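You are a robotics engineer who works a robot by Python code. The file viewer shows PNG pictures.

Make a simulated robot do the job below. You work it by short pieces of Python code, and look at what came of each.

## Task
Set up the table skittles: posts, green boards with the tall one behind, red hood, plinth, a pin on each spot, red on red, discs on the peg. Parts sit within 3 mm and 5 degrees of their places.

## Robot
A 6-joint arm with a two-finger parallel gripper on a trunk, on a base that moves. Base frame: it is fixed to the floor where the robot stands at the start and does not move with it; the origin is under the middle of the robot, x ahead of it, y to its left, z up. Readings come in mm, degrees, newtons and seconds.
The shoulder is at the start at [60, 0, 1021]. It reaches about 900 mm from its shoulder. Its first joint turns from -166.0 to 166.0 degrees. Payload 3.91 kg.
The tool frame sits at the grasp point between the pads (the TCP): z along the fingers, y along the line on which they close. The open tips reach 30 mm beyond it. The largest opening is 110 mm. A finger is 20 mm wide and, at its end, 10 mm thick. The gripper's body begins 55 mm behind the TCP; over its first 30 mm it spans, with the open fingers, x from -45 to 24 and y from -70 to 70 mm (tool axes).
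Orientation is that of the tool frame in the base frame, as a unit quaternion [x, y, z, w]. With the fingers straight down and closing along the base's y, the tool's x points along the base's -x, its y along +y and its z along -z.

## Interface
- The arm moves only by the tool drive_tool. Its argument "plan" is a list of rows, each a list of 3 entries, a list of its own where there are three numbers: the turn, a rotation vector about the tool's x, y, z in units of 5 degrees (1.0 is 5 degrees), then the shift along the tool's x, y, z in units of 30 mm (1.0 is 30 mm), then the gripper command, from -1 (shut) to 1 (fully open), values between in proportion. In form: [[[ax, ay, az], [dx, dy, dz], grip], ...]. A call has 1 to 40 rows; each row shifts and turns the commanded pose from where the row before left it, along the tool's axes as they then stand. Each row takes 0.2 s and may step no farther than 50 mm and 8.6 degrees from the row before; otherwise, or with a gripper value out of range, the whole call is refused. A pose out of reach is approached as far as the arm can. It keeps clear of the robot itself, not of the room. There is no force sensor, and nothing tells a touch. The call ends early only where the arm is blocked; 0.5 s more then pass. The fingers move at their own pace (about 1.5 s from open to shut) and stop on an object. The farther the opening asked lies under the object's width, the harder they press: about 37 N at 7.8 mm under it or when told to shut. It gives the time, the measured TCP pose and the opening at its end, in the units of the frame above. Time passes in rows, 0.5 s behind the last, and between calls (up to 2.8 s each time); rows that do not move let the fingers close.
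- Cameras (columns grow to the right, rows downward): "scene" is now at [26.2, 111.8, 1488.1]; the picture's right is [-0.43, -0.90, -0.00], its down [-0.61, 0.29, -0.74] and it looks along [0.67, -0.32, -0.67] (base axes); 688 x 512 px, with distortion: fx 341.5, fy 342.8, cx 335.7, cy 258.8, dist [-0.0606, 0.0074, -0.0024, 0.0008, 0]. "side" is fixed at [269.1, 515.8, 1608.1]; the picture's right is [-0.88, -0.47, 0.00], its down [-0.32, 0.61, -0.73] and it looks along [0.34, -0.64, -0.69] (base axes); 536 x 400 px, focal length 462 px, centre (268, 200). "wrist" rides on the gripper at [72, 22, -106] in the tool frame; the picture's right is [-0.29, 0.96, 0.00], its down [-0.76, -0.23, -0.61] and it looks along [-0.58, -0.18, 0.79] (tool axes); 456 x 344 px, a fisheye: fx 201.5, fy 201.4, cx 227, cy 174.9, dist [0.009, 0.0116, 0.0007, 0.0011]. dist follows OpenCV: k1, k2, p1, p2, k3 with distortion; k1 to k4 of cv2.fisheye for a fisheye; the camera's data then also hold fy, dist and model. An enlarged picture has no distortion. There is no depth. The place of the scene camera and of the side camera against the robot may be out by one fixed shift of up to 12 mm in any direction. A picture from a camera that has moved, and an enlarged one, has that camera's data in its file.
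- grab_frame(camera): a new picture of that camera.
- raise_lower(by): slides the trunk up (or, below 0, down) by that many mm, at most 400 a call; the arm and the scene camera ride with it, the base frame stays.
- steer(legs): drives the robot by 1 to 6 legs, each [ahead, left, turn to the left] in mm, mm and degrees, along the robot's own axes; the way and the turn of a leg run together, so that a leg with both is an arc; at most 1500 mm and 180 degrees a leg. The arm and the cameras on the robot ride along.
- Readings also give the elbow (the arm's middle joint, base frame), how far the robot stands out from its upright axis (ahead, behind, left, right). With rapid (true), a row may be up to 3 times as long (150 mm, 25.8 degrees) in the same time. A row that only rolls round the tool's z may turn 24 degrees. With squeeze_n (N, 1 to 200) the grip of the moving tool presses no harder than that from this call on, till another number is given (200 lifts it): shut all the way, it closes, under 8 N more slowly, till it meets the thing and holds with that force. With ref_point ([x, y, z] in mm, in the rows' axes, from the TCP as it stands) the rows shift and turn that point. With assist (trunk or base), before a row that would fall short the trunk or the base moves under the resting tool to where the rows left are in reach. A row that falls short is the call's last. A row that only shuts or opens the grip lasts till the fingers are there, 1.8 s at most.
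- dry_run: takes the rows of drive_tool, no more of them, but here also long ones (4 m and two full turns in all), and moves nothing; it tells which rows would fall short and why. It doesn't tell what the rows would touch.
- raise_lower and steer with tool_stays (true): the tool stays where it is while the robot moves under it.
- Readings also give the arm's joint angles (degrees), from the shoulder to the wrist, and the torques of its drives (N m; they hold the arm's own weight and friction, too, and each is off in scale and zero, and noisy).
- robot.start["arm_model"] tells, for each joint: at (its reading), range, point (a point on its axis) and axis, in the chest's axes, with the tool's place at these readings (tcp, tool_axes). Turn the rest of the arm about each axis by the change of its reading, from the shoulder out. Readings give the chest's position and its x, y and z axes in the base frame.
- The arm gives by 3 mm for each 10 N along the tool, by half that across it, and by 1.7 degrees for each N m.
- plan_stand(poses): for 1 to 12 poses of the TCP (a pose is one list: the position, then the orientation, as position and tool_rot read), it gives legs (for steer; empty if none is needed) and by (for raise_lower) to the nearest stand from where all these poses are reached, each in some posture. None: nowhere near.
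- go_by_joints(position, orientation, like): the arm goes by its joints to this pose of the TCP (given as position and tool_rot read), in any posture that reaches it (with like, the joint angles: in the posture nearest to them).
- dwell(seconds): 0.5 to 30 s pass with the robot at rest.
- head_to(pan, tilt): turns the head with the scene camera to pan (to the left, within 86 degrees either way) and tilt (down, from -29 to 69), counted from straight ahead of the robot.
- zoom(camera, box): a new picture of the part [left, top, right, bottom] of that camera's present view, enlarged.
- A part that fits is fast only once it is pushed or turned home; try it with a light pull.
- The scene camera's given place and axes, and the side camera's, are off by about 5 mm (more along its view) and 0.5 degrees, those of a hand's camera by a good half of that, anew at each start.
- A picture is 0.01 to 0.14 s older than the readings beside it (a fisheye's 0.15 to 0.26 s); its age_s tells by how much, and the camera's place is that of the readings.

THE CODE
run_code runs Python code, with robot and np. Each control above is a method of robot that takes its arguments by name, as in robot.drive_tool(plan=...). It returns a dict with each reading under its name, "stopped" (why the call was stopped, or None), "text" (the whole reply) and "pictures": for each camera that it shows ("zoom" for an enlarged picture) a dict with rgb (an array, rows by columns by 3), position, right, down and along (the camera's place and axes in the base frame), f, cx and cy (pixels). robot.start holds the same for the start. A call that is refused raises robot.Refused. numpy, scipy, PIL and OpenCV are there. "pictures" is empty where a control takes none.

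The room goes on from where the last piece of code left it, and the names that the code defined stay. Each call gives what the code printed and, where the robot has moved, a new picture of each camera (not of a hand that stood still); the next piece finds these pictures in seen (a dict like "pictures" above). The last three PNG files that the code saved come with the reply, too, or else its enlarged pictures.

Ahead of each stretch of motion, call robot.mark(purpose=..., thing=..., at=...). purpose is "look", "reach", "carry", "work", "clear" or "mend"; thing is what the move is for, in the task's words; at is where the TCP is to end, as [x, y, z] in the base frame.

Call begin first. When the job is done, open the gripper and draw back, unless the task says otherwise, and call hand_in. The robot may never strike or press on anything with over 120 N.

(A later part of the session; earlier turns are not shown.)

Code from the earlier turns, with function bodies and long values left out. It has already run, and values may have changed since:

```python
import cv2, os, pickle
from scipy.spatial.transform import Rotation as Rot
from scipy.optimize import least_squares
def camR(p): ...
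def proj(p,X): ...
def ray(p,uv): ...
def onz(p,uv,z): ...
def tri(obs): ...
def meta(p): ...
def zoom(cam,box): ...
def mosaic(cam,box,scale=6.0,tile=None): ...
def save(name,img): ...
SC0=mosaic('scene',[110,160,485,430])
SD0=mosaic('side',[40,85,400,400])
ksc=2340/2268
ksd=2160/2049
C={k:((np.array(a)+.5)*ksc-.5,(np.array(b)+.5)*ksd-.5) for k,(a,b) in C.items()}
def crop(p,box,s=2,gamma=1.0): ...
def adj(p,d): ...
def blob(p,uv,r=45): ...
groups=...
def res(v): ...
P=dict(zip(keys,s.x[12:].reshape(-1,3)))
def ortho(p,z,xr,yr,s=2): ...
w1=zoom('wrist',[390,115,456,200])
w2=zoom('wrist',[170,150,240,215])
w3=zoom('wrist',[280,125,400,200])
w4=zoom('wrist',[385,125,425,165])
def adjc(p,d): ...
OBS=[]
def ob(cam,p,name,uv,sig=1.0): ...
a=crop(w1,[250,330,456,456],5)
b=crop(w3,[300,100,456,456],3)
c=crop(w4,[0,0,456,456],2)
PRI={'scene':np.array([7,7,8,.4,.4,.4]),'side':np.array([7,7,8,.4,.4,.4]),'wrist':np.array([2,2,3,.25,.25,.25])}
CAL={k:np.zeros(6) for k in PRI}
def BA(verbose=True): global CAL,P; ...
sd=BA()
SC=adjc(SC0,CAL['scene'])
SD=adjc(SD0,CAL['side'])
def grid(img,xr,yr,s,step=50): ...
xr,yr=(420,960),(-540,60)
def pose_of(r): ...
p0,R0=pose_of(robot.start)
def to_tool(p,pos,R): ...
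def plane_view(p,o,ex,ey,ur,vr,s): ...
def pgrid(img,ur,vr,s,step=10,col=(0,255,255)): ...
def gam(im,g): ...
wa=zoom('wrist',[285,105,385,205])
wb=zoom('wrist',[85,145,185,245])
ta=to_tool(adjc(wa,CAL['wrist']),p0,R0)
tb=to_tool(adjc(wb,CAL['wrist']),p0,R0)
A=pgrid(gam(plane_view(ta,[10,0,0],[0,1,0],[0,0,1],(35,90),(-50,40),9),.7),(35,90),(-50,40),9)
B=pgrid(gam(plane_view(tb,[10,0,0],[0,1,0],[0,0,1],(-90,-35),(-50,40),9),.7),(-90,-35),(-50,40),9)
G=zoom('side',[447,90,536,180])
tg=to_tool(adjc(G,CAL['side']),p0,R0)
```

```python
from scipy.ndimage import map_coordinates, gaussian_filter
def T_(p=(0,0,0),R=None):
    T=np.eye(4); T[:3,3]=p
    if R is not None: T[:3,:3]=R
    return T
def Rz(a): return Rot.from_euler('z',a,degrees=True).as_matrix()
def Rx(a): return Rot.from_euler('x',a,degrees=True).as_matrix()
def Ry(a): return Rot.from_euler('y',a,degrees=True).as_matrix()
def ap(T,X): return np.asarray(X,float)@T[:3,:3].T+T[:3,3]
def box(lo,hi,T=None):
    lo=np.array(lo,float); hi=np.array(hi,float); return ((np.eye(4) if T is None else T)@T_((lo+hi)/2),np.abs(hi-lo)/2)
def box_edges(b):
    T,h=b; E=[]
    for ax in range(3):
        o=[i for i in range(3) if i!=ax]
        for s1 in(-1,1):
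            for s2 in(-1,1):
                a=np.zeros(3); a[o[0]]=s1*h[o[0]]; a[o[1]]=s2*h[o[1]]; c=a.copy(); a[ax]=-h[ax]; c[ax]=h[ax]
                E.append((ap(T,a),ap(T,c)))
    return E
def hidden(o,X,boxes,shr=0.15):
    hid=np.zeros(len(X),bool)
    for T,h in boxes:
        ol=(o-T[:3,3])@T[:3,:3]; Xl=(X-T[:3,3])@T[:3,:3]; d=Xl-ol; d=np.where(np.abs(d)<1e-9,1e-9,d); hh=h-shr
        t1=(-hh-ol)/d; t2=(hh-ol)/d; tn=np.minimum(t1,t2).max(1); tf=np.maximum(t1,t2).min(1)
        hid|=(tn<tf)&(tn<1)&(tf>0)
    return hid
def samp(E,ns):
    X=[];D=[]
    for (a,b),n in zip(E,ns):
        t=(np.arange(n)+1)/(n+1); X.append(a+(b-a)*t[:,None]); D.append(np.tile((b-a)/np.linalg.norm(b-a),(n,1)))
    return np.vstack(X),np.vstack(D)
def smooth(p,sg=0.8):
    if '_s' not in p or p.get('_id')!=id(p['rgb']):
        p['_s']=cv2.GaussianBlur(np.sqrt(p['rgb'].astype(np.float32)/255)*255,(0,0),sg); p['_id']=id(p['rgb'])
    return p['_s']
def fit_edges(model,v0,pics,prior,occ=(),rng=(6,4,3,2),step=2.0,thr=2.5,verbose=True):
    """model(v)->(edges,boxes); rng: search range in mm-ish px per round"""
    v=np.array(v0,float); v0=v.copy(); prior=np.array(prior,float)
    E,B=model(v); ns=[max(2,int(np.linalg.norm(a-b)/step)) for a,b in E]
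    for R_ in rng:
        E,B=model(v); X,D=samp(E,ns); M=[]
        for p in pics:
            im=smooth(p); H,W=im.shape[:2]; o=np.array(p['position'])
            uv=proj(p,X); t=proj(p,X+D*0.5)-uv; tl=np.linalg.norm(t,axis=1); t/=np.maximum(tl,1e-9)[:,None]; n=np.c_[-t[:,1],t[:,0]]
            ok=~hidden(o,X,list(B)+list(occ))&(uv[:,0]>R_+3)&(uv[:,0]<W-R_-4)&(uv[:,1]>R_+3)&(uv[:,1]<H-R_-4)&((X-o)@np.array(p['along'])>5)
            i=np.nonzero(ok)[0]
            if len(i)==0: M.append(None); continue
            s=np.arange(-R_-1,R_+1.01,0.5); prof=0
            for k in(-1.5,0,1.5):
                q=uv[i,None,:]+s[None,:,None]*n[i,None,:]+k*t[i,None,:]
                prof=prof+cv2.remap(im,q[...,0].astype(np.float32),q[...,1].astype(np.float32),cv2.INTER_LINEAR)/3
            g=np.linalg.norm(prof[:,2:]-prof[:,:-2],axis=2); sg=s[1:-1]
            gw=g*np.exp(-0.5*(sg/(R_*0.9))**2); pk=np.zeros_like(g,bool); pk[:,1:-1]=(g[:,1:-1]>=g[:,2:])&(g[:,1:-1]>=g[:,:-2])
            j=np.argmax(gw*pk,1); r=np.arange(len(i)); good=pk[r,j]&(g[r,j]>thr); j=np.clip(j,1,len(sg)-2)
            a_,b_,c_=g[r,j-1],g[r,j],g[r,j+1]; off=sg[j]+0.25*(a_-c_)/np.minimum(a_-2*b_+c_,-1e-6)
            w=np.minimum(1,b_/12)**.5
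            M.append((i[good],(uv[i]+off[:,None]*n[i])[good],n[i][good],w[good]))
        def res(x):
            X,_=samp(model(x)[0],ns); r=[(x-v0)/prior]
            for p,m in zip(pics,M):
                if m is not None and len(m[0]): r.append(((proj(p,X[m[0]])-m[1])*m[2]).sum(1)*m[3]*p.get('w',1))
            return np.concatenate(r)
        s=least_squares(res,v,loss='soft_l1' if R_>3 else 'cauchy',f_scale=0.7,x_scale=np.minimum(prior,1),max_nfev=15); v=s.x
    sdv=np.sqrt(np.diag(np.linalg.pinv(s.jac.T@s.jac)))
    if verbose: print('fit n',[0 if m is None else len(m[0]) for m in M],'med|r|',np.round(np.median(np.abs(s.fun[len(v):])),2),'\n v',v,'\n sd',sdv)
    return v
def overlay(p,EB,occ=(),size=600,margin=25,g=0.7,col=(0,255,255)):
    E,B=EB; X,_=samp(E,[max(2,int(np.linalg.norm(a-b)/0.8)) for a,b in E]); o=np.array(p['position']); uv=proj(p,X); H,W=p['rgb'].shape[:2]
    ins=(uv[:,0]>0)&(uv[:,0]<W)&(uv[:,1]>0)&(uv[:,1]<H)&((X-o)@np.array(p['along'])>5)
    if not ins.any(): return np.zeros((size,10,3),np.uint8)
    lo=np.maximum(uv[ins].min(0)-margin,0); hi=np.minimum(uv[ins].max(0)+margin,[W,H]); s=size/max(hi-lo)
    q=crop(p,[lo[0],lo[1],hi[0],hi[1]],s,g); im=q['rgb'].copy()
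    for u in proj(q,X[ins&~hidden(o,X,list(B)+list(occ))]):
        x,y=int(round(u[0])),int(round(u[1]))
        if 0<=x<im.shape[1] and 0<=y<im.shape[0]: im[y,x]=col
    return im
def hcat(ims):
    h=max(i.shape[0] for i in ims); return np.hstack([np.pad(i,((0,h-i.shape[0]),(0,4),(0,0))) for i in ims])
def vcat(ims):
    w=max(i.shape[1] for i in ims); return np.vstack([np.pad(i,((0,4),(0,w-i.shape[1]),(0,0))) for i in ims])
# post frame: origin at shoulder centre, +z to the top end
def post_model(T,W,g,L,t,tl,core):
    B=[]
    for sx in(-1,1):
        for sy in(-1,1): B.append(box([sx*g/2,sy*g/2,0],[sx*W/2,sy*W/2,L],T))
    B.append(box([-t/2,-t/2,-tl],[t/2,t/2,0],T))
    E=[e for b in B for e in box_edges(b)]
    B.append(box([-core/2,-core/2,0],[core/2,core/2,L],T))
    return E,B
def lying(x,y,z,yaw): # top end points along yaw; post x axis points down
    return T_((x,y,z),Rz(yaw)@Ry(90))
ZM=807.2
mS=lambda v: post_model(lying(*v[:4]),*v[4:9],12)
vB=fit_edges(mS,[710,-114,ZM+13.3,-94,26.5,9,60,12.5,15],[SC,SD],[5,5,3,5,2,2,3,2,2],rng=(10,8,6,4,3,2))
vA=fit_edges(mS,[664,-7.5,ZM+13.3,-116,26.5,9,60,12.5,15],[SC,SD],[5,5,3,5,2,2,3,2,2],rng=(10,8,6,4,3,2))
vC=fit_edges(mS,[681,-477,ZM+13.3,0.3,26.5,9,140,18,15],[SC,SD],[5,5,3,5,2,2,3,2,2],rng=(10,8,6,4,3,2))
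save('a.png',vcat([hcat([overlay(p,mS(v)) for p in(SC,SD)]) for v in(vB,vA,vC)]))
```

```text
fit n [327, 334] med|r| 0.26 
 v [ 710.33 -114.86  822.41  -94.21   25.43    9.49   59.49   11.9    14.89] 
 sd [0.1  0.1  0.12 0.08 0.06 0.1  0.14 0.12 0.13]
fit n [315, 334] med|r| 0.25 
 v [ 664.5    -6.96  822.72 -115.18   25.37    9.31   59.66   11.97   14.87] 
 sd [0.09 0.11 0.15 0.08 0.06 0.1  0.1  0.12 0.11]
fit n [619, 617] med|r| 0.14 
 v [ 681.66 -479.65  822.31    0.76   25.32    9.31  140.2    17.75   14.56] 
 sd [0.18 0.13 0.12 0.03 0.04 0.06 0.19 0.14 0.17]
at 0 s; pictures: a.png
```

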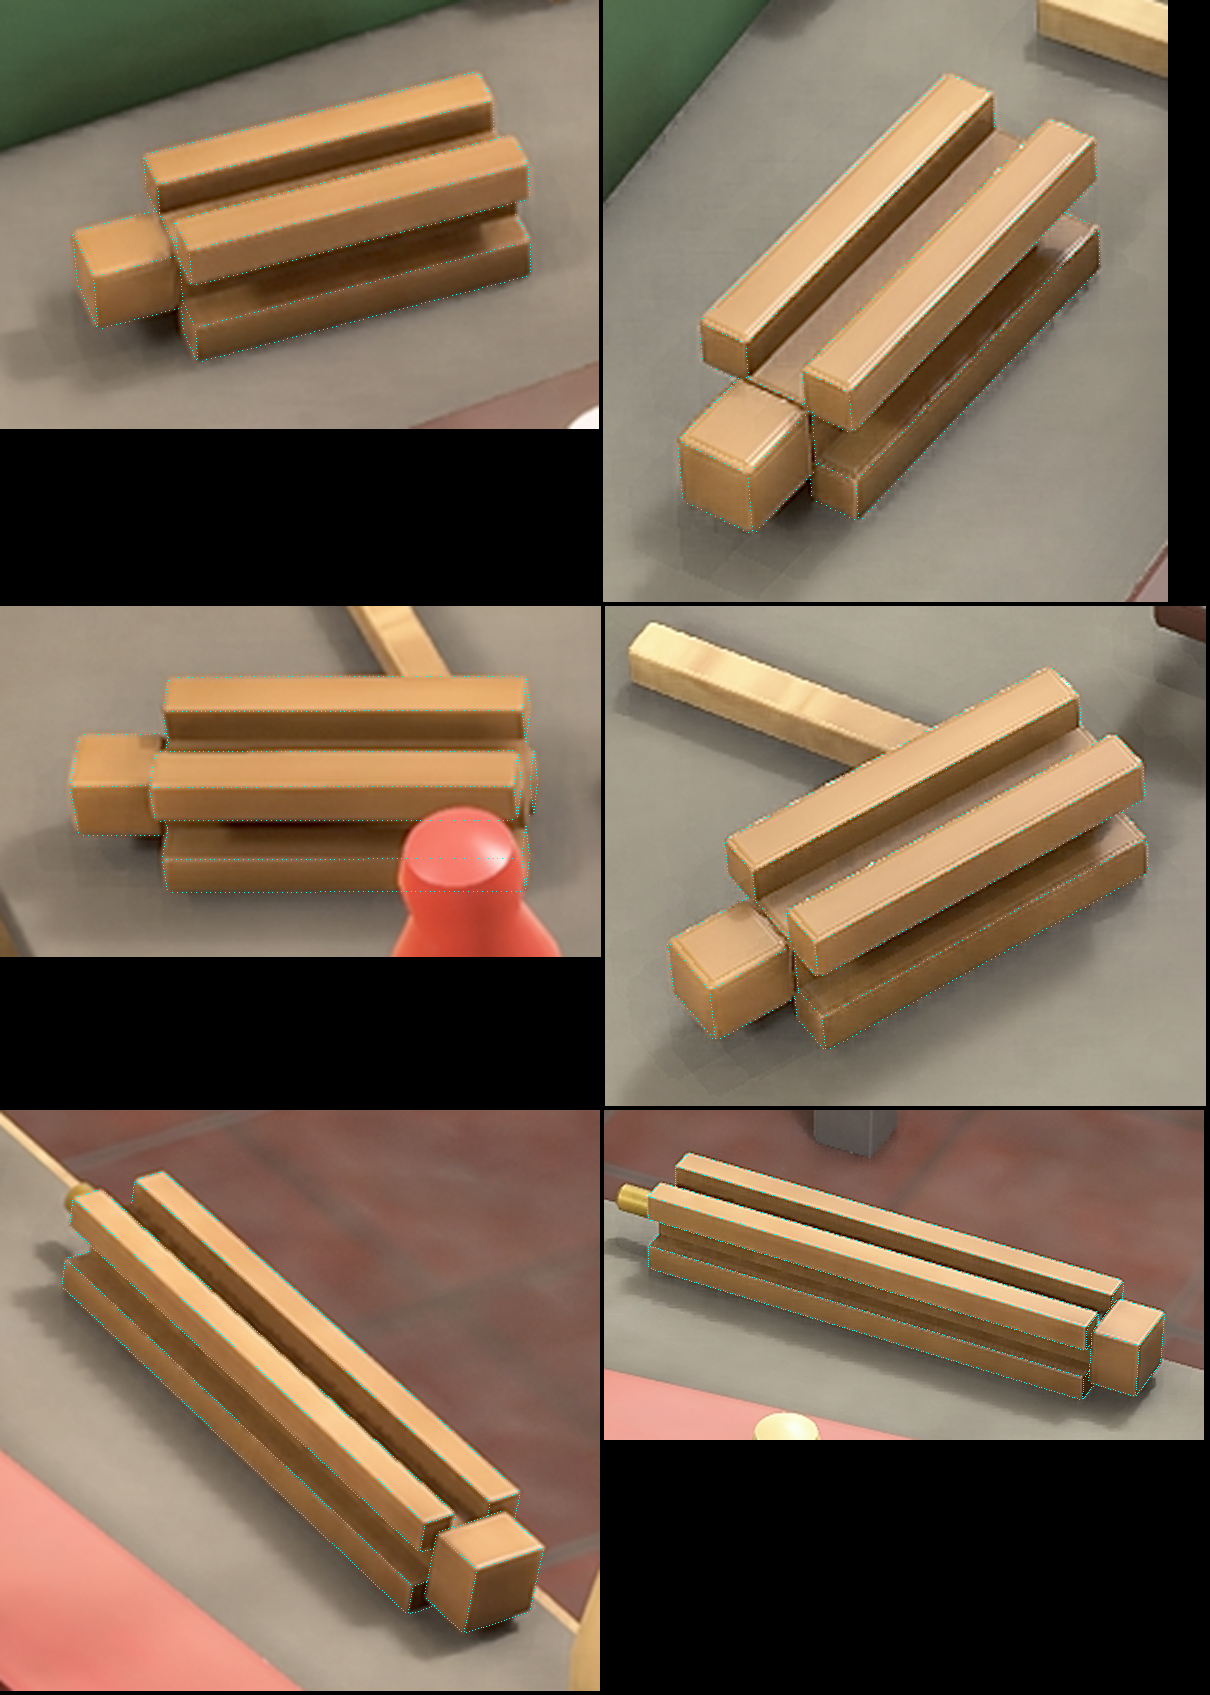

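```python
def rect(cx,cy,hx,hy,z,T):
    c=ap(T,[[cx-hx,cy-hy,z],[cx+hx,cy-hy,z],[cx+hx,cy+hy,z],[cx-hx,cy+hy,z]]); return [(c[i],c[(i+1)%4]) for i in range(4)]
def circ(cx,cy,r,z,T,n=16):
    a=np.arange(n+1)*2*np.pi/n; r=r/(1-(np.pi/n)**2/3); c=ap(T,np.c_[cx+r*np.cos(a),cy+r*np.sin(a),np.full(n+1,z)]); return [(c[i],c[i+1]) for i in range(n)]
# base frame: origin amid the four sockets on the top face
def base_model(v):
    x,y,z,yaw,a,b,sF,sB,hx,hy,dx,dy,dw,dh=v; T=T_((x,y,z),Rz(yaw)); E=[]
    for sy in(-1,1): E+=rect(-a,sy*b,sF/2,sF/2,0,T)+rect(a,sy*b,sB/2,sB/2,0,T)
    E+=rect(0,0,hx,hy,0,T); D=box([-dw/2,-dw/2,0],[dw/2,dw/2,dh],T@T_((dx,dy,0),Rz(45)))
    return E+box_edges(D),[D]
vBase=fit_edges(base_model,[616,203.5,821.6,1.8,160.4,135.4,13.7,19.3,180,155,13,0,39,8],[SC,SD],[5,5,3,2,3,3,2,2,3,3,5,3,3,3],rng=(10,8,6,4,3,2),step=1.5)
def slab(v):
    b=box([-v[4]/2,-v[5]/2,0],[v[4]/2,v[5]/2,v[6]],T_(v[:3],Rz(v[3]))); return box_edges(b),[b]
ZM=809.5
vb1=fit_edges(slab,[765.5,-133.4,ZM,1.85,7,305,58],[SC,SD],[5,5,3,2,2,4,3],rng=(10,8,6,4,3,2))
vb2=fit_edges(slab,[826,-131.5,ZM,1.85,7,305,58],[SC,SD],[5,5,3,2,2,4,3],occ=slab(vb1)[1],rng=(10,8,6,4,3,2))
vb3=fit_edges(slab,[911.3,-274.4,ZM,2.0,7,255,138],[SC,SD],[5,5,3,2,2,4,3],occ=slab(vb1)[1]+slab(vb2)[1],rng=(10,8,6,4,3,2))
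def hood_model(v):
    E,B=slab(v); T=T_(v[:3],Rz(v[3])); return E+circ(v[9],v[7]/2,v[8],v[6],T)+circ(v[9],-v[7]/2,v[8],v[6],T),B
vH=fit_edges(hood_model,[669.3,-396.4,ZM,-82.4,50,300,10,271,4.5,0],[SC,SD],[5,5,3,2,4,6,3,3,2,2],rng=(12,10,8,6,4,3,2))
def plinth_model(v,R=None):
    T=T_(v[:3],Rz(v[3]) if R is None else R); b=box([-v[4]/2,-v[4]/2,-v[5]],[v[4]/2,v[4]/2,0],T); E=box_edges(b)
    for i in(-1,0,1):
        for j in(-1,0,1): E+=circ(i*v[6],j*v[6],v[7],0,T)
    return E,[b]
vP=fit_edges(plinth_model,[579.3,-163.2,831.8,1.7,139,8,46.2,12.5],[SC,SD],[5,5,3,2,4,3,2,2],rng=(10,8,6,4,3,2))
save('a.png',hcat([overlay(p,base_model(vBase),size=1000) for p in(SC,SD)]))
def cat(*ms): return sum([list(m[0]) for m in ms],[]),sum([list(m[1]) for m in ms],[])
save('b.png',hcat([overlay(p,cat(slab(vb1),slab(vb2),slab(vb3),hood_model(vH),plinth_model(vP)),size=1000) for p in(SC,SD)]))
```

```text
fit n [1231, 943] med|r| 0.14 
 v [616.29 203.31 821.85   1.84 160.64 135.59  13.41  19.46 180.73 155.69  12.34  -0.06  39.15   8.97] 
 sd [0.03 0.01 0.04 0.01 0.04 0.04 0.08 0.07 0.02 0.02 0.05 0.04 0.05 0.09]
fit n [547, 543] med|r| 0.17 
 v [ 766.14 -133.45  809.77    1.85    7.37  306.53   57.33] 
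 sd [0.07 0.09 0.1  0.01 0.05 0.14 0.06]
fit n [396, 540] med|r| 0.17 
 v [ 826.62 -131.76  809.58    1.85    7.45  306.53   57.19] 
 sd [0.09 0.11 0.15 0.01 0.05 0.16 0.09]
fit n [509, 591] med|r| 0.23 
 v [ 910.86 -273.89  810.24    2.23    7.43  256.68  137.39] 
 sd [0.09 0.1  0.14 0.02 0.06 0.16 0.1 ]
fit n [567, 573] med|r| 0.14 
 v [ 669.33 -396.29  809.25  -82.4    52.    301.1     9.52  271.1     4.55    0.18] 
 sd [0.09 0.11 0.12 0.02 0.06 0.12 0.06 0.17 0.06 0.1 ]
fit n [715, 709] med|r| 0.37 
 v [ 579.26 -163.06  831.97    1.69  138.33    1.78   46.15   12.79] 
 sd [0.06 0.06 0.09 0.03 0.1  0.1  0.03 0.02]
at 0 s; pictures: a.png
```

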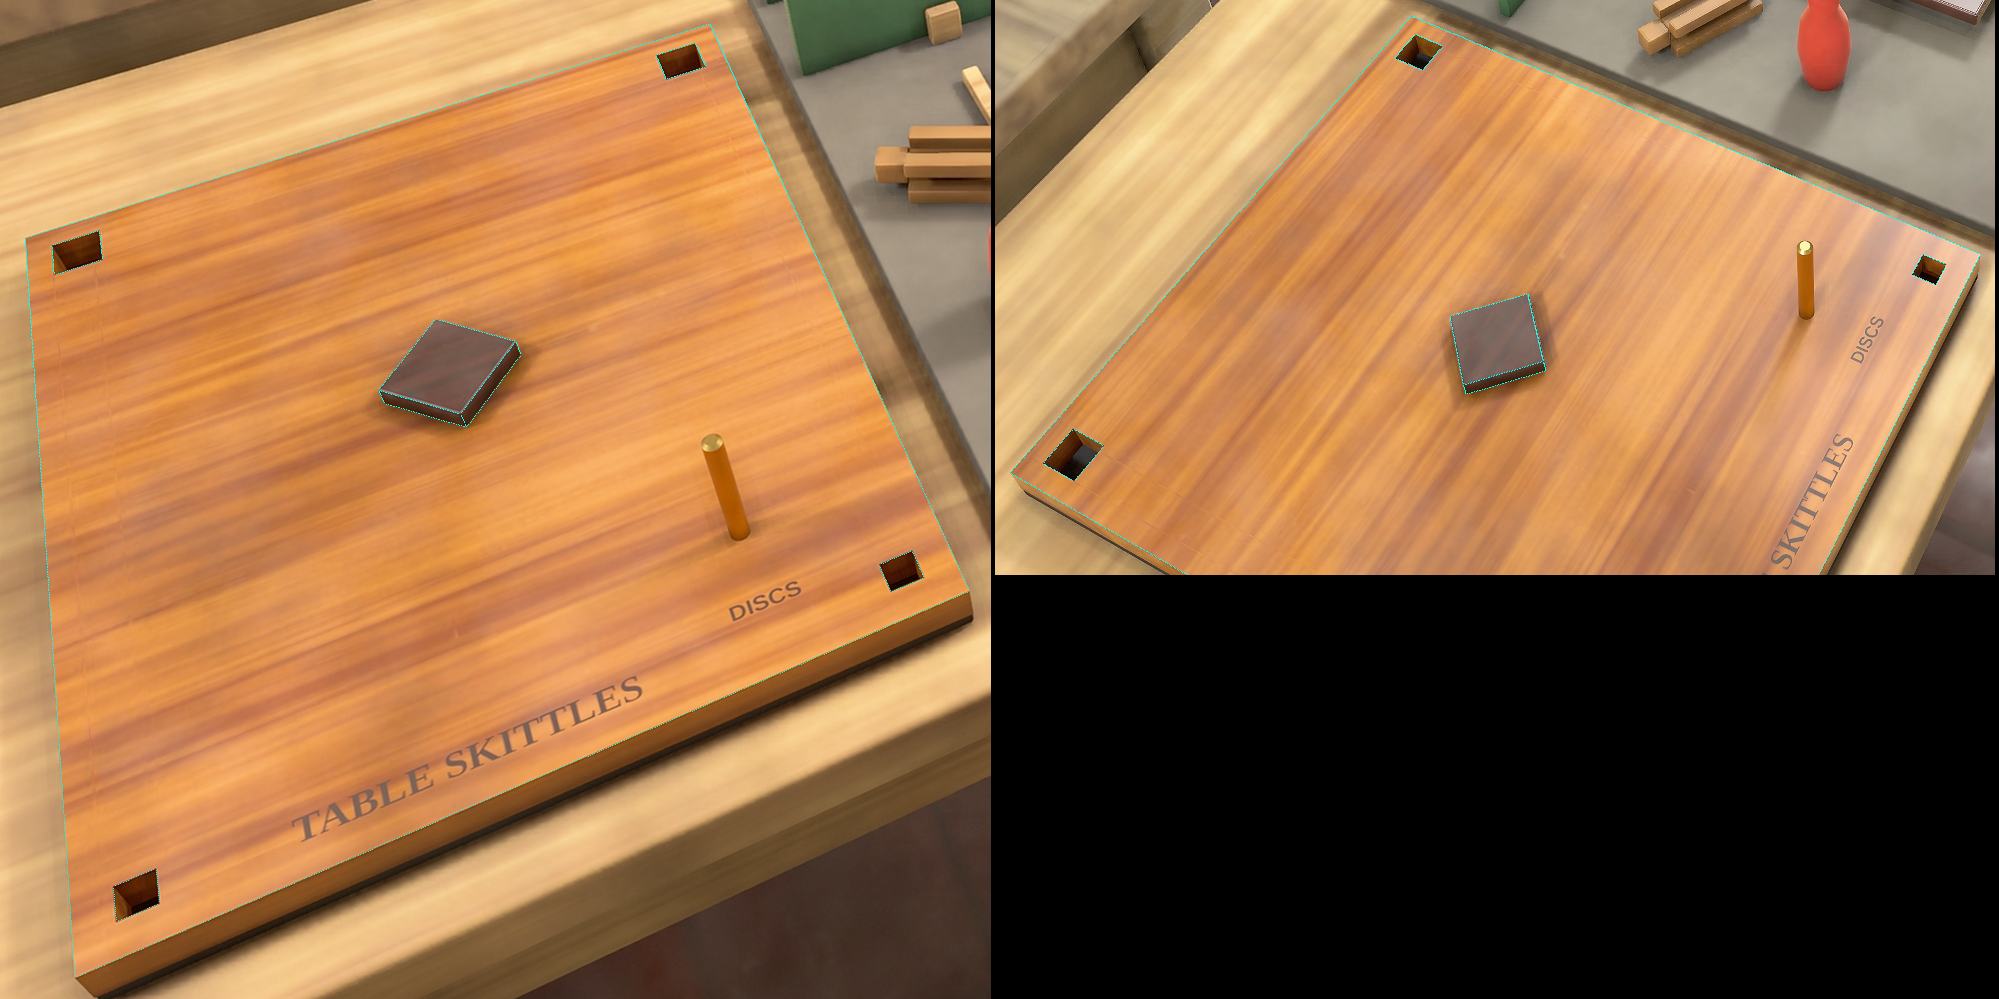

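```python
AM=robot.start['arm_model']; JI=[0,1,3,4,5,6]
Q0=np.array(AM['at'])[JI]; QR=np.array(AM['range'])[JI]; JP=np.array(AM['point'])[JI]; JA=np.array(AM['axis'])[JI]; JA/=np.linalg.norm(JA,axis=1)[:,None]
M0=T_(AM['tcp'],Rot.from_matrix(np.array(AM['tool_axes']).T).as_matrix())
def rod(a,t):
    K=np.array([[0,-a[2],a[1]],[a[2],0,-a[0]],[-a[1],a[0],0]]); return np.eye(3)+np.sin(t)*K+(1-np.cos(t))*K@K
def fk(q,full=False):
    T=np.eye(4); ps=[];as_=[];Ts=[]
    for i in range(6):
        ps.append(ap(T,JP[i])); as_.append(T[:3,:3]@JA[i]); R=rod(JA[i],np.radians(q[i]-Q0[i])); T=T@T_(JP[i]-R@JP[i],R); Ts.append(T)
    return (T@M0,np.array(ps),np.array(as_),Ts) if full else T@M0
def ik(Tc,q,it=60):
    q=np.array(q,float)
    for k in range(it):
        T,ps,as_,_=fk(q,True); e=np.r_[Tc[:3,3]-T[:3,3],200*Rot.from_matrix(Tc[:3,:3]@T[:3,:3].T).as_rotvec()]
        if np.linalg.norm(e)<0.05: break
        J=np.vstack([np.cross(as_,T[:3,3]-ps).T,200*as_.T]); dq=np.degrees(J.T@np.linalg.solve(J@J.T+4*np.eye(6),e))
        q+=dq*min(1,20/np.abs(dq).max())
    return q,np.linalg.norm(e)
def ik_all(Tc):
    w=Tc[:3,3]-205*Tc[:3,2]; az=-np.degrees(np.arctan2(w[1],w[0]-60)); q,e=ik(Tc,[az,30,80,10,60,0],150)
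    if e>0.5: return []
    q=(q+180)%360-180; q2=q.copy(); q2[3]+=180; q2[4]*=-1; q2[5]+=180; q2=(q2+180)%360-180
    return [q,q2]
def margin(q): return np.minimum(q-QR[:,0],QR[:,1]-q).min()
def toolR(z,x):
    z=np.array(z,float); z/=np.linalg.norm(z); x=np.array(x,float); x-=z*(x@z); x/=np.linalg.norm(x); return np.c_[x,np.cross(z,x),z]
def dirh(a): return np.array([np.cos(np.radians(a)),np.sin(np.radians(a)),0])
print(fk(Q0)); 
for qq in ([0,0,0,0,0,0],[0,60,2,0,0,0],[0,0,152,0,0,0]):
    T,ps,_,_=fk(qq,True); print(ps[[1,2,4]],np.linalg.norm(ps[4]-ps[1]))
print(robot.plan_stand(poses=[[880,-462,900,0,1,0,0],[772,343,960,0,1,0,0]]))
```

```text
[[  -1.     0.     0.   252.4]
 [   0.     1.    -0.  -357.8]
 [   0.    -0.    -1.    23.7]
 [   0.     0.     0.     1. ]]
[[ 59.85   0.29   0.2 ]
 [ 29.85   0.39 364.23]
 [ 59.84   0.5  700.16]] 699.9625670247239
[[ 59.85   0.29   0.2 ]
 [360.11   0.36 208.19]
 [670.8    0.43 339.42]] 698.8092667464988
[[ 59.85   0.29   0.2 ]
 [ 29.85   0.39 364.23]
 [161.08   0.34  53.54]] 114.43029175878537
{'stopped': None, 'text': 'legs: [[300.0, -75.0, 0.0], [0.0, 0.0, 15.0]]\nby: 100.0', 'legs': [[300.0, -75.0, 0.0], [0.0, 0.0, 15.0]], 'by': 100.0, 'pictures': {}}
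at 0 s; pictures: scene, wrist, side
```

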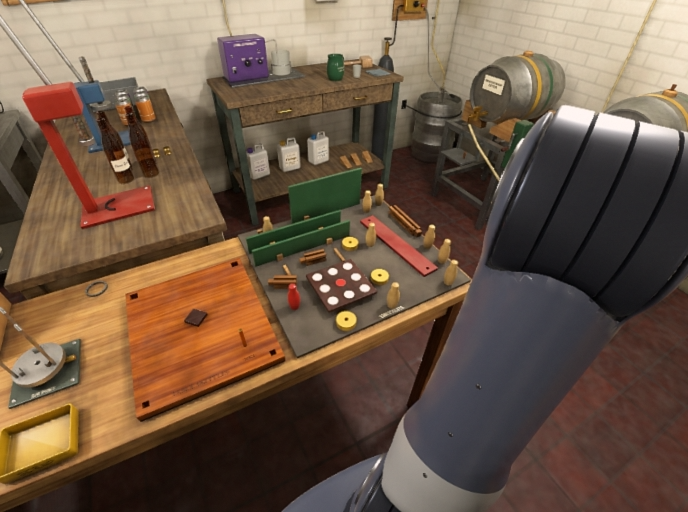

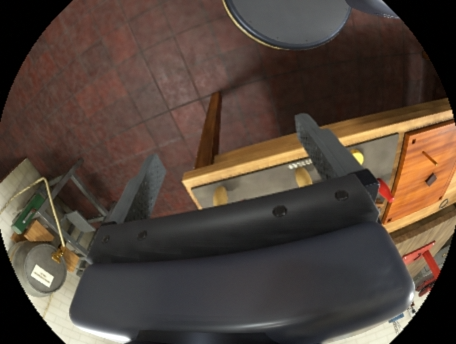

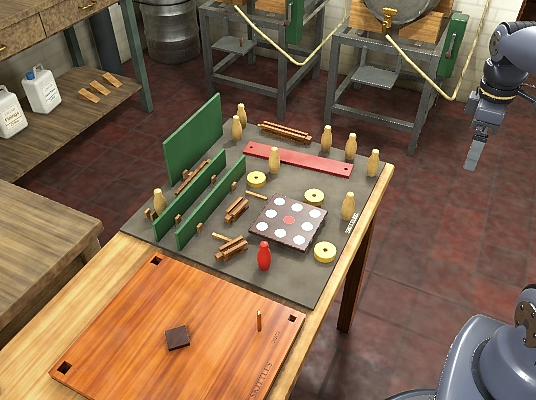

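```python
g1=zoom('side',[400,270,536,400]); g2=zoom('wrist',[330,0,440,110])
save('a.png',hcat([cv2.resize(gam(g1['rgb'],.7),None,fx=1.6,fy=1.6),cv2.resize(gam(g2['rgb'],.7),None,fx=1.4,fy=1.4)]))
save('b.png',grid(ortho(adjc(g1,CAL['side']),855,(-50,350),(-250,250),2),(-50,350),(-250,250),2))
print(onz(SD,np.array([[2018,468],[1750,1000],[1400,1750]])*ksd,803))
print(robot.dry_run(plan=[[[0,0,1.5],[1,0,0],1]]*3))
```

```text
[[ 426.37 -502.47  803.  ]
 [ 421.17 -137.4   803.  ]
 [ 408.92  189.75  803.  ]]
{'stopped': None, 'text': 'every row is in reach', 'every row is in reach': '', 'pictures': {}}
at 0 s; pictures: scene, wrist, side, a.png, b.png
```

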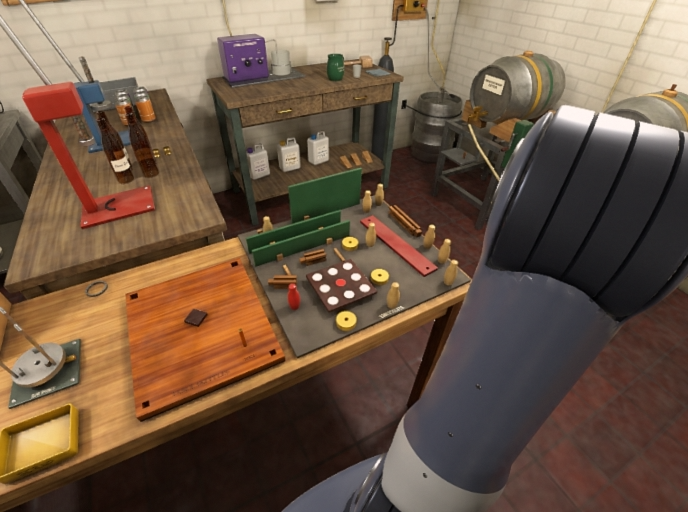

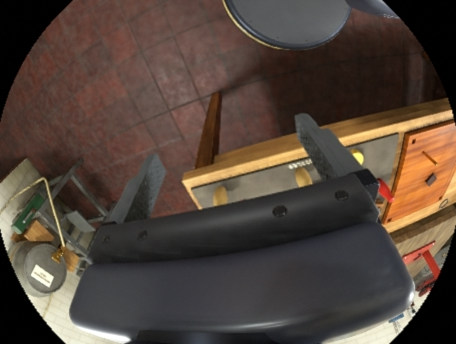

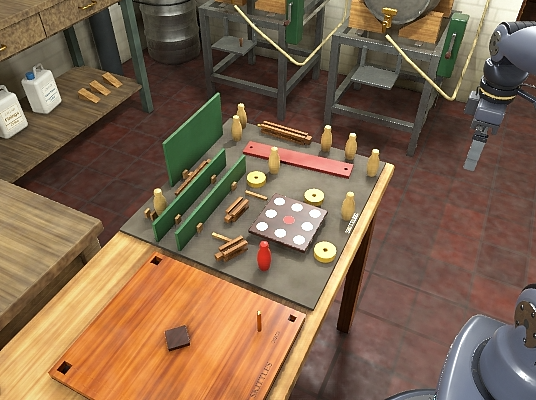

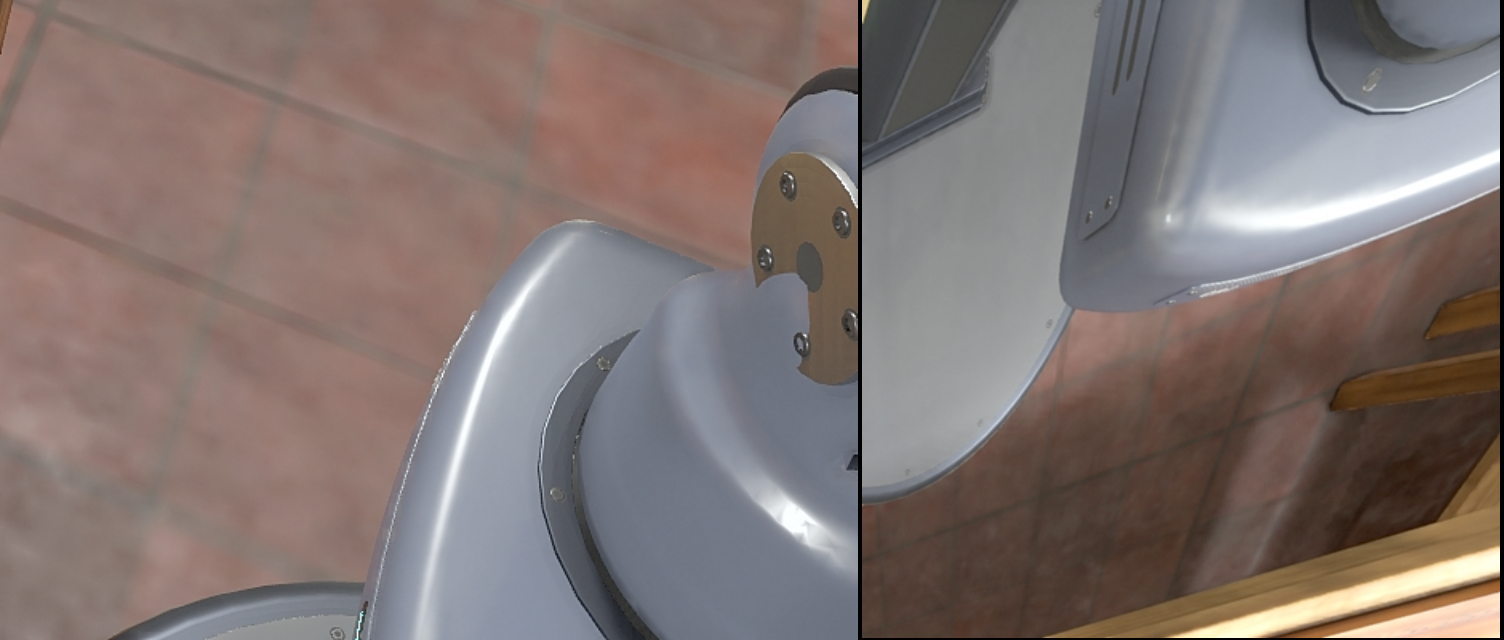

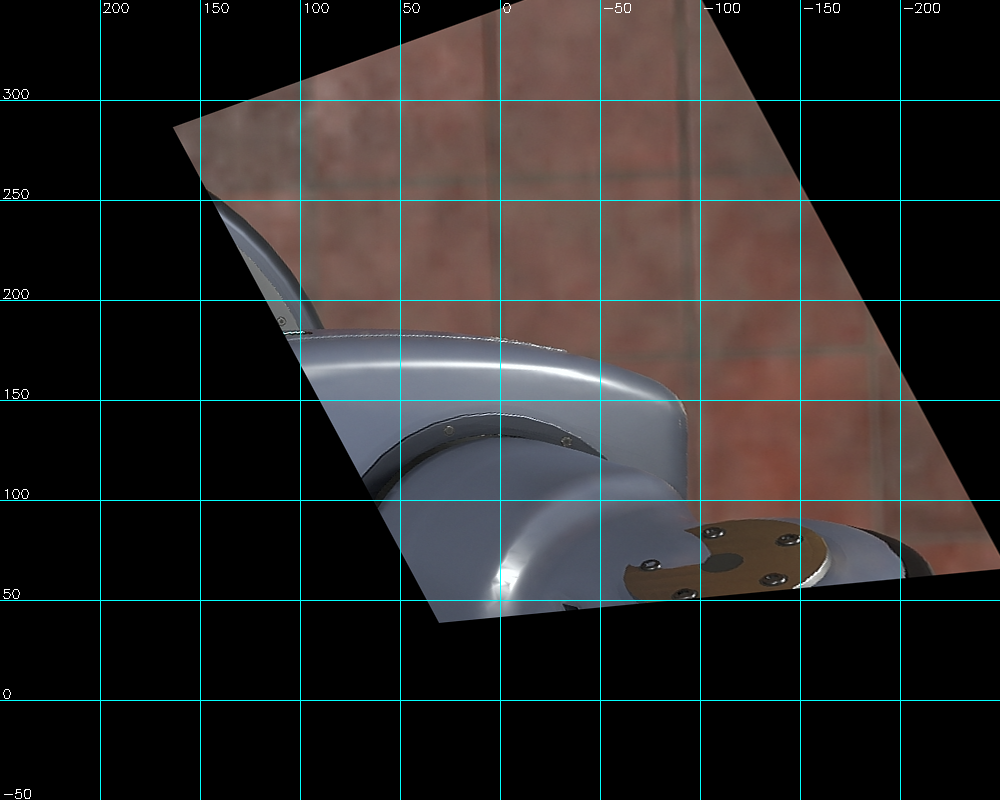

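```python
from scipy.spatial.transform import Slerp
from scipy.ndimage import gaussian_filter1d
def surf(b,d):
    T,h=b; ax=[np.linspace(-k,k,max(2,int(np.ceil(2*k/d))+1)) for k in h]; G=np.stack(np.meshgrid(*ax,indexing='ij'),-1).reshape(-1,3)
    return ap(T,G[(np.abs(np.abs(G)-h)<1e-6).any(1)])
def sdf(b,X):
    T,h=b[:2]; L=(X-T[:3,3])@T[:3,:3]
    if len(b)>2: q=np.c_[np.hypot(L[:,0],L[:,1])-h[0],np.abs(L[:,2])-h[2]]
    else: q=np.abs(L)-h
    return np.linalg.norm(np.maximum(q,0),axis=1)+np.minimum(q.max(1),0)
def cyl(x,y,r,z0,z1): return (T_((x,y,(z0+z1)/2)),np.array([r,r,(z1-z0)/2]),'c')
def finger_boxes(w):
    B=[]
    for s in(-1,1): B+=[box([-10.5,s*w/2,0],[10.5,s*(w/2+10),30]),box([-11,s*w/2,-45],[11,s*(w/2+14.7),1]),box([-13,s*(w/2-1),-66],[13,s*(w/2+16.5),-44])]
    return B
BODY=[box([-24,-71,-110],[24,71,-60]),box([-46,-35,-110],[-22,35,-60])]
CAMB=[box([-18,-18,-30],[18,18,4],T_((72,22,-106),np.array([[-0.29,0.957,0],[-0.76,-0.23,-0.608],[-0.582,-0.177,0.794]]).T)),box([30,0,-160],[95,35,-125])]
def hand_boxes(w,T=np.eye(4)): return [(T@b[0],b[1]) for b in finger_boxes(w)+BODY]
_bp=np.vstack([surf(b,7) for b in BODY]); _cp=np.vstack([surf(b,8) for b in CAMB]); _fc={}
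def hand_pts(w):
    k=round(w*2)/2
    if k not in _fc: _fc[k]=np.vstack([surf(b,3.5) for b in finger_boxes(k)])
    return {'fing':_fc[k],'body':_bp,'cam':_cp}
ENV={}
ENV['table']=[box([-5,-505,700],[520,1200,804],T_((412,0,0),Rz(1.84)))]
ENV['mat']=[box([0,0,800],[489,-521,ZM],T_((435.7,15.4,0),Rz(1.85)))]
TB=T_(vBase[:3],Rz(vBase[3]))
ENV['base']=[box([-180.7,-155.7,-19],[180.7,155.7,0],TB)]
ENV['boss']=[box([-20,-20,0],[20,20,9.5],TB@T_((12.3,0,0),Rz(45)))]
ENV['peg']=[cyl(*P['peg'][:2],4.2,821,881)]
ENV['b1']=slab(vb1)[1]; ENV['b2']=slab(vb2)[1]; ENV['b3']=slab(vb3)[1]; ENV['hood']=slab(vH)[1]
ENV['plinth']=[box([-69.3,-69.3,-8],[69.3,69.3,0],T_(vP[:3],Rz(vP[3])))]
def post_env(T,L): return [box([-13,-13,0],[13,13,L],T),box([-9,-9,-15],[9,9,0],T)]+([box([-3.5,-3.5,L],[3.5,3.5,L+12],T)] if L>100 else [])
TPOST={'A':lying(*vA[:4]),'B':lying(*vB[:4]),'C':lying(*vC[:4])}
def pin_env(x,y,z): return [cyl(x,y,16,z,z+52),cyl(x,y,10,z+52,z+77)]
for k in P:
    if k.startswith('pin'): ENV[k]=pin_env(*P[k][:2],ZM); print(k,P[k])
for k in('d1','d2','d3'): ENV[k]=[cyl(*P[k][:2],25,ZM,ZM+16)]; print(k,P[k])
# rack blocks, battens and the hidden post from the side view
def sdp(u,v,z): return onz(SD,[(np.array([u,v])+.5)*ksd-.5],z)[0]
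def scp(u,v,z): return onz(SC,[(np.array([u,v])+.5)*ksc-.5],z)[0]
for a,b in [((1050,565),(909,791)),((1339,470),(1104,556)),((1008,495),(786,744)),((1290,408),(988,517)),((1207,343),(825,488)),((933,423),(610,707)),((1078,628),(986,845)),((1371,530),(1176,606))]:
    print(tri([(SC,(np.array(a)+.5)*ksc-.5),(SD,(np.array(b)+.5)*ksd-.5)]))
print(sdp(1290,643,817.5))
mD=lambda v: post_model(lying(v[0],v[1],822.5,v[2]),25.4,9.3,140.3,17.8,14.8,12)
vD=fit_edges(mD,[863,-251,92.3],[SD],[5,5,3],occ=ENV['b2']+ENV['b1'],rng=(10,8,6,4,3,2))
save('a.png',overlay(SD,mD(vD),occ=ENV['b2']+ENV['b1'],size=900,margin=60))
```

```text
pinR [572.53 -30.72 885.76]
pin1 [865.11 -55.84 885.78]
pin2 [ 864.75 -402.9   885.78]
pin3 [ 883.87 -462.17  885.78]
pin4 [ 703.28 -325.14  885.79]
pin5 [ 619.82 -478.41  885.78]
pin6 [ 547.66 -476.91  885.78]
pin7 [ 471.9  -437.89  885.78]
pin8 [ 470.21 -255.77  885.78]
d1 [ 724.07 -266.3   824.54]
d2 [ 564.41 -274.93  824.54]
d3 [ 471.17 -125.46  824.54]
(array([754.06, -54.31, 830.9 ]), [0.78, 0.78])
(array([ 758.71, -213.41,  832.22]), [0.6, 0.6])
(array([813.1 , -51.73, 832.12]), [0.63, 0.63])
(array([ 819.05, -212.02,  831.57]), [0.62, 0.62])
(array([ 896.75, -195.01,  830.  ]), [0.94, 0.94])
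(array([891.  , -34.79, 830.77]), [1.41, 1.41])
(array([718.98, -55.03, 817.  ]), [0.14, 0.14])
(array([ 723.37, -214.88,  817.18]), [0.06, 0.06])
[ 667.31 -217.34  817.5 ]
fit n [182] med|r| 0.11 
 v [ 860.9  -251.2    92.48] 
 sd [0.09 0.16 0.06]
at 0 s; pictures: a.png
```

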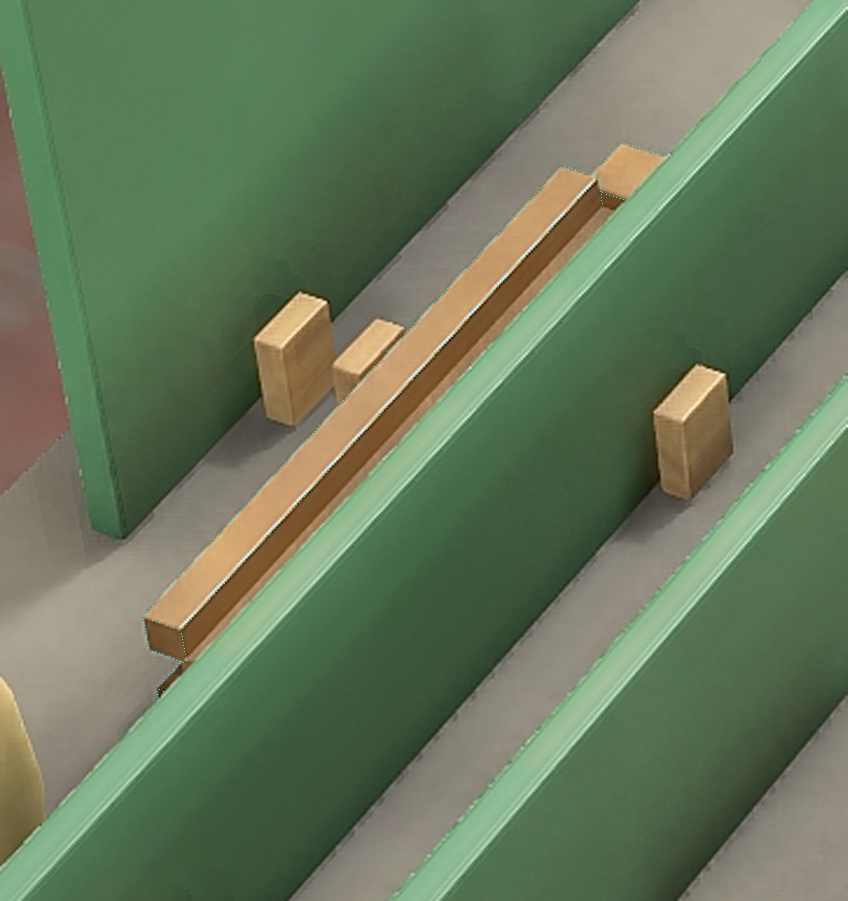

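```python
TPOST['D']=lying(vD[0],vD[1],822.5,vD[2])
for k,T in TPOST.items(): ENV['post'+k]=post_env(T,60 if k in'AB' else 140)
ENV['racks']=[box([-3.6,-8,ZM],[3.6,8,832],T_((x+dx,y,0),Rz(1.85))) for x,y in[(753.8,-54),(759,-213.5),(814,-52),(819.2,-212),(874,-35.3),(879.3,-195.6)] for dx in(0,17.4)]
ENV['battens']=[box([-57,-4,ZM],[2,4,817.5],T_((x,y,0),Rz(1.85))) for x,y in[(719,-55),(723.4,-215)]]
ENV['other']=[box([955,60,700],[2000,900,900]),box([480,520,800],[760,800,1100])]
def interp(A,B,t):
    return T_(A[:3,3]*(1-t)+B[:3,3]*t,A[:3,:3]@Rot.from_rotvec(t*Rot.from_matrix(A[:3,:3].T@B[:3,:3]).as_rotvec()).as_matrix())
def dist(A,B): return np.linalg.norm(A[:3,3]-B[:3,3]),np.degrees(Rot.from_matrix(A[:3,:3].T@B[:3,:3]).magnitude())
def W(T,r=40,v=44,w=None,a=8.0): return dict(T=T,r=r,v=v,w=w,a=a)   # v: mm per row on the way to it; r: blend radius; w: opening
def mkpath(T0,w0,wps,acc=14.):
    Ts=[T0]+[x['T'] for x in wps]; ws=[w0]
    for x in wps: ws.append(ws[-1] if x['w'] is None else x['w'])
    n=len(wps); L=[max(dist(Ts[i],Ts[i+1])[0],dist(Ts[i],Ts[i+1])[1]*5.5,1e-3) for i in range(n)]
    fo=[0]*n; fi=[0]*n
    for i in range(n-1): fo[i]=min(wps[i]['r']/L[i],0.5 if i>0 else 0.9); fi[i+1]=min(wps[i]['r']/L[i+1],0.5 if i+1<n-1 else 0.9)
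    D=[]
    for i in range(n):
        m=max(2,int(L[i]*(1-fo[i]-fi[i])/2))
        for t in np.linspace(fi[i],1-fo[i],m,endpoint=(i==n-1)): D.append((interp(Ts[i],Ts[i+1],t),ws[i]*(1-t)+ws[i+1]*t,wps[i]['v'],wps[i]['a']))
        if i<n-1 and fo[i]>0:
            a=interp(Ts[i],Ts[i+1],1-fo[i]); b=interp(Ts[i+1],Ts[i+2],fi[i+1]); wa=ws[i]*fo[i]+ws[i+1]*(1-fo[i]); wb=ws[i+1]*(1-fi[i+1])+ws[i+2]*fi[i+1]
            for t in np.linspace(0,1,max(3,int((L[i]*fo[i]+L[i+1]*fi[i+1])/2)),endpoint=False):
                D.append((interp(interp(a,Ts[i+1],t),interp(Ts[i+1],b,t),t),(1-t)**2*wa+2*t*(1-t)*ws[i+1]+t*t*wb,wps[i]['v']*(1-t)+wps[i+1]['v']*t,wps[i]['a']*(1-t)+wps[i+1]['a']*t))
    dd=np.array([dist(D[i][0],D[i+1][0]) for i in range(len(D)-1)]); ds=np.maximum(np.maximum(dd[:,0],dd[:,1]*5.5),1e-6)
    vm=np.array([min(D[i+1][2]*ds[i]/max(dd[i,0],1e-9),D[i+1][3]*ds[i]/max(dd[i,1],1e-9),14*ds[i]/max(abs(D[i+1][1]-D[i][1]),1e-9)) for i in range(len(ds))])
    v=np.r_[0,np.minimum(vm[:-1],vm[1:]),0]
    for i in range(len(ds)): v[i+1]=min(v[i+1],np.sqrt(v[i]**2+2*acc*ds[i]))
    for i in range(len(ds)-1,-1,-1): v[i]=min(v[i],np.sqrt(v[i+1]**2+2*acc*ds[i]))
    tt=np.r_[0,np.cumsum(2*ds/np.maximum(v[:-1]+v[1:],np.minimum(vm,np.sqrt(acc*ds))))]; N=max(1,int(np.ceil(tt[-1]))); out=[]
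    for t in np.linspace(0,tt[-1],N+1)[1:]:
        i=min(np.searchsorted(tt,t)-1,len(ds)-1); u=min(1,(t-tt[i])/(tt[i+1]-tt[i])); out.append((interp(D[i][0],D[i+1][0],u),D[i][1]*(1-u)+D[i+1][1]*u))
    return out
def rows_of(T0,path):
    rows=[]; A=T0
    for T,w in path:
        d=np.linalg.inv(A)@T; rows.append([(np.degrees(Rot.from_matrix(d[:3,:3]).as_rotvec())/5).tolist(),(d[:3,3]/30).tolist(),float(np.clip(w/55-1,-1,1))]); A=T
    return rows
def clear(T,w,held=None,skip=(),q=None,chest=None):
    S={k:ap(T,X) for k,X in hand_pts(w).items()}; rad={}
    if held is not None: S['held']=ap(T,held)
    S['wrist']=ap(T,[[0,0,z] for z in range(-150,-210,-10)]); rad['wrist']=50; S['ring']=ap(T,[[40*np.cos(a),40*np.sin(a),z] for z in(-110,-125,-140) for a in np.arange(0,6.28,.3)])
    if q is not None:
        _,ps,_,_=fk(q,True); ps=ap(chest,ps); S['fore']=ps[3]+np.linspace(0,1,12)[:,None]*(ps[4]-ps[3]); rad['fore']=62
    out={}
    for k,X in S.items():
        c=X.mean(0); r=np.linalg.norm(X-c,axis=1).max()+rad.get(k,0)
        for name,bs in ENV.items():
            if name in skip or (k,name) in skip: continue
            for b in bs:
                if sdf(b,c[None])[0]-r>30: continue
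                d=sdf(b,X).min()-rad.get(k,0)
                if d<30: out[(k,name)]=min(out.get((k,name),99),round(float(d),1))
    return out
def check(T0,path,q,chest,held=None,skip=(),wfix=None,lim=12,sub=2,show=True):
    qs=[np.array(q,float)]; worst={}; A=T0; ci=np.linalg.inv(chest); err=0
    for i,(T,w) in enumerate(path):
        for t in np.arange(1,sub+1)/sub:
            Ti=interp(A,T,t); q,e=ik(ci@Ti,q); err=max(err,e)
            for k,d in clear(Ti,w if wfix is None else wfix,held,skip,q,chest).items():
                if d<lim and d<worst.get(k,(99,))[0]: worst[k]=(d,i)
        qs.append(q); A=T
    qs=np.array(qs)
    if show: print('rows',len(path),'ikerr %.2f'%err,'margin %.0f'%min(margin(x) for x in qs),'maxstep',np.abs(np.diff(qs,axis=0)).max(0).round(0),'min|J6| %.0f'%np.abs(qs[:,4]).min(),'q_end',qs[-1].round(0),'\n  near:',worst)
    return qs[-1]
def sh(T,d): U=T.copy(); U[:3,3]+=np.array(d,float); return U
def shl(T,d): return T@T_(d)
def post_grip(s,al,cam='tenon',zt=None):
    # tool pose in the lying post's frame (x down, z to the top end)
    a=np.radians(al); z=np.array([np.cos(a),0,-np.sin(a)]); R=toolR(z,[0,0,-1 if cam=='tenon' else 1])
    if zt is None: zt=(30*np.cos(a)+10.5*np.sin(a)-10)/np.cos(a)
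    return T_(np.array([0,0,s])-z*zt,R)
SOCK={k:TB@T_((a*160.64,b*135.59,0)) for k,(a,b) in dict(FR=(-1,-1),FL=(-1,1),BR=(1,-1),BL=(1,1)).items()}
CH=T_((200,-90,1101))
def show(name,T,w,skip=(),held=None,ch=None):
    ch=CH if ch is None else ch
    print(name,T[:3,3].round(0),[(q.round(0).tolist(),round(margin(q))) for q in ik_all(np.linalg.inv(ch)@T)],{k:d for k,d in clear(T,w,held,skip).items() if d<12})
GR={'C':post_grip(78,20),'D':post_grip(128,15),'B':post_grip(42,30),'A':post_grip(30,30)}
for k,g in GR.items(): show('pick'+k,TPOST[k]@g,44,skip=['post'+k])
for k,s_ in(('C','BL'),('D','BR'),('B','FL'),('A','FR')):
    for h in(0,90,-90): show('place%s %s h=%d'%(k,s_,h),SOCK[s_]@T_(R=Rz(h))@GR[k],26)
Rdown=toolR([0,0,-1],[-1,0,0])
show('tall',T_((911,-274,950),toolR([0,0,-1],[0,1,0])),30,['b3']); show('tall',T_((777,208,1110),Rdown),30); show('left',T_((612,339,890),Rdown),30)
show('pin3',T_((884,-462,900),toolR([.22,-.13,-1],[-1,0,0])),40,['pin3']); show('pin2',T_((865,-403,900),Rdown),40,['pin2'])
```

```text
pickC [ 768. -479.  844.] [([34.0, 94.0, 2.0, -11.0, 100.0, -35.0], 0), ([34.0, 94.0, 2.0, 169.0, -100.0, 145.0], -5)] {('fing', 'table'): 8.3, ('fing', 'mat'): 2.8}
pickD [ 855. -118.  844.] [([-2.0, 70.0, 54.0, -18.0, 57.0, -80.0], 48), ([-2.0, 70.0, 54.0, 162.0, -57.0, 100.0], 2)] {('fing', 'table'): 8.5, ('fing', 'mat'): 3.0, ('fing', 'b2'): -3.6, ('body', 'pin1'): 3.7}
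pickB [ 706. -169.  844.] [([22.0, 60.0, 84.0, 37.0, 53.0, 45.0], 58), ([22.0, 60.0, 84.0, -143.0, -53.0, -135.0], 21)] {('fing', 'table'): 8.4, ('fing', 'mat'): 2.9}
pickA [647. -45. 844.] [([8.0, 52.0, 110.0, 74.0, 30.0, 38.0], 42), ([8.0, 52.0, 110.0, -106.0, -30.0, -142.0], 30)] {('fing', 'table'): 8.7, ('fing', 'mat'): 3.2, ('fing', 'battens'): -1.9, ('body', 'pinR'): 9.1}
placeC BL h=0 [751. 343. 908.] [([-55.0, 70.0, 71.0, -106.0, 52.0, 140.0], 32), ([-55.0, 70.0, 71.0, 74.0, -52.0, -40.0], 48)] {}
placeC BL h=90 [773. 322. 908.] [([-23.0, 74.0, 60.0, 89.0, 61.0, -130.0], 42), ([-23.0, 74.0, 60.0, -91.0, -61.0, 50.0], 44)] {}
placeC BL h=-90 [772. 366. 908.] [] {('cam', 'other'): 5.9, ('wrist', 'other'): -44.2, ('ring', 'other'): 10.0}
placeD BR h=0 [760.  72. 956.] [([-27.0, 54.0, 110.0, 28.0, -61.0, -8.0], 42), ([-27.0, 54.0, 110.0, -152.0, 61.0, 172.0], 0)] {}
placeD BR h=90 [782.  51. 956.] [([6.0, 67.0, 70.0, 74.0, 85.0, -137.0], 30), ([6.0, 67.0, 70.0, -106.0, -85.0, 43.0], 30)] {}
placeD BR h=-90 [781.  95. 956.] [([-37.0, 81.0, 36.0, -59.0, 112.0, 128.0], 3), ([-37.0, 81.0, 36.0, 121.0, -112.0, -52.0], 3)] {}
placeB FL h=0 [430. 333. 876.] [([-91.0, 62.0, 94.0, -78.0, 62.0, 153.0], 19), ([-91.0, 62.0, 94.0, 102.0, -62.0, -27.0], 53)] {}
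placeB FL h=90 [452. 312. 876.] [([-49.0, 59.0, 115.0, 134.0, 56.0, -175.0], -3), ([-49.0, 59.0, 115.0, -46.0, -56.0, 5.0], 37)] {}
placeB FL h=-90 [451. 355. 876.] [([-73.0, 86.0, 30.0, -19.0, 121.0, 161.0], -6), ([-73.0, 86.0, 30.0, 161.0, -121.0, -19.0], -6)] {('cam', 'other'): -0.4, ('wrist', 'other'): -15.4}
placeA FR h=0 [439.  62. 864.] [([-89.0, 71.0, 138.0, -108.0, 65.0, -148.0], 14), ([-89.0, 71.0, 138.0, 72.0, -65.0, 32.0], 14)] {}
placeA FR h=90 [461.  41. 864.] [([13.0, 64.0, 129.0, 83.0, 58.0, 166.0], 6), ([13.0, 64.0, 129.0, -97.0, -58.0, -14.0], 23)] {('cam', 'd3'): 4.2}
placeA FR h=-90 [459.  84. 864.] [([-61.0, 63.0, 96.0, -27.0, 78.0, 169.0], 3), ([-61.0, 63.0, 96.0, 153.0, -78.0, -11.0], 11)] {('cam', 'base'): 7.9}
tall [ 911. -274.  950.] [([16.0, 76.0, 20.0, 0.0, 84.0, 74.0], 18), ([16.0, 76.0, 20.0, -180.0, -84.0, -106.0], -16)] {}
tall [ 777.  208. 1110.] [([-30.0, 51.0, 41.0, 0.0, 88.0, 30.0], 27), ([-30.0, 51.0, 41.0, -180.0, -88.0, -150.0], -16)] {}
left [612. 339. 890.] [([-51.0, 59.0, 66.0, 0.0, 55.0, 51.0], 59), ([-51.0, 59.0, 66.0, -180.0, -55.0, -129.0], -16)] {}
pin3 [ 884. -462.  900.] [([31.0, 80.0, 22.0, 0.0, 64.0, -32.0], 20), ([31.0, 80.0, 22.0, -180.0, -64.0, 148.0], -16)] {}
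pin2 [ 865. -403.  900.] [([27.0, 81.0, 18.0, 0.0, 81.0, -27.0], 16), ([27.0, 81.0, 18.0, -180.0, -81.0, 153.0], -16)] {}
at 0 s; pictures: none, as the robot has not moved
```

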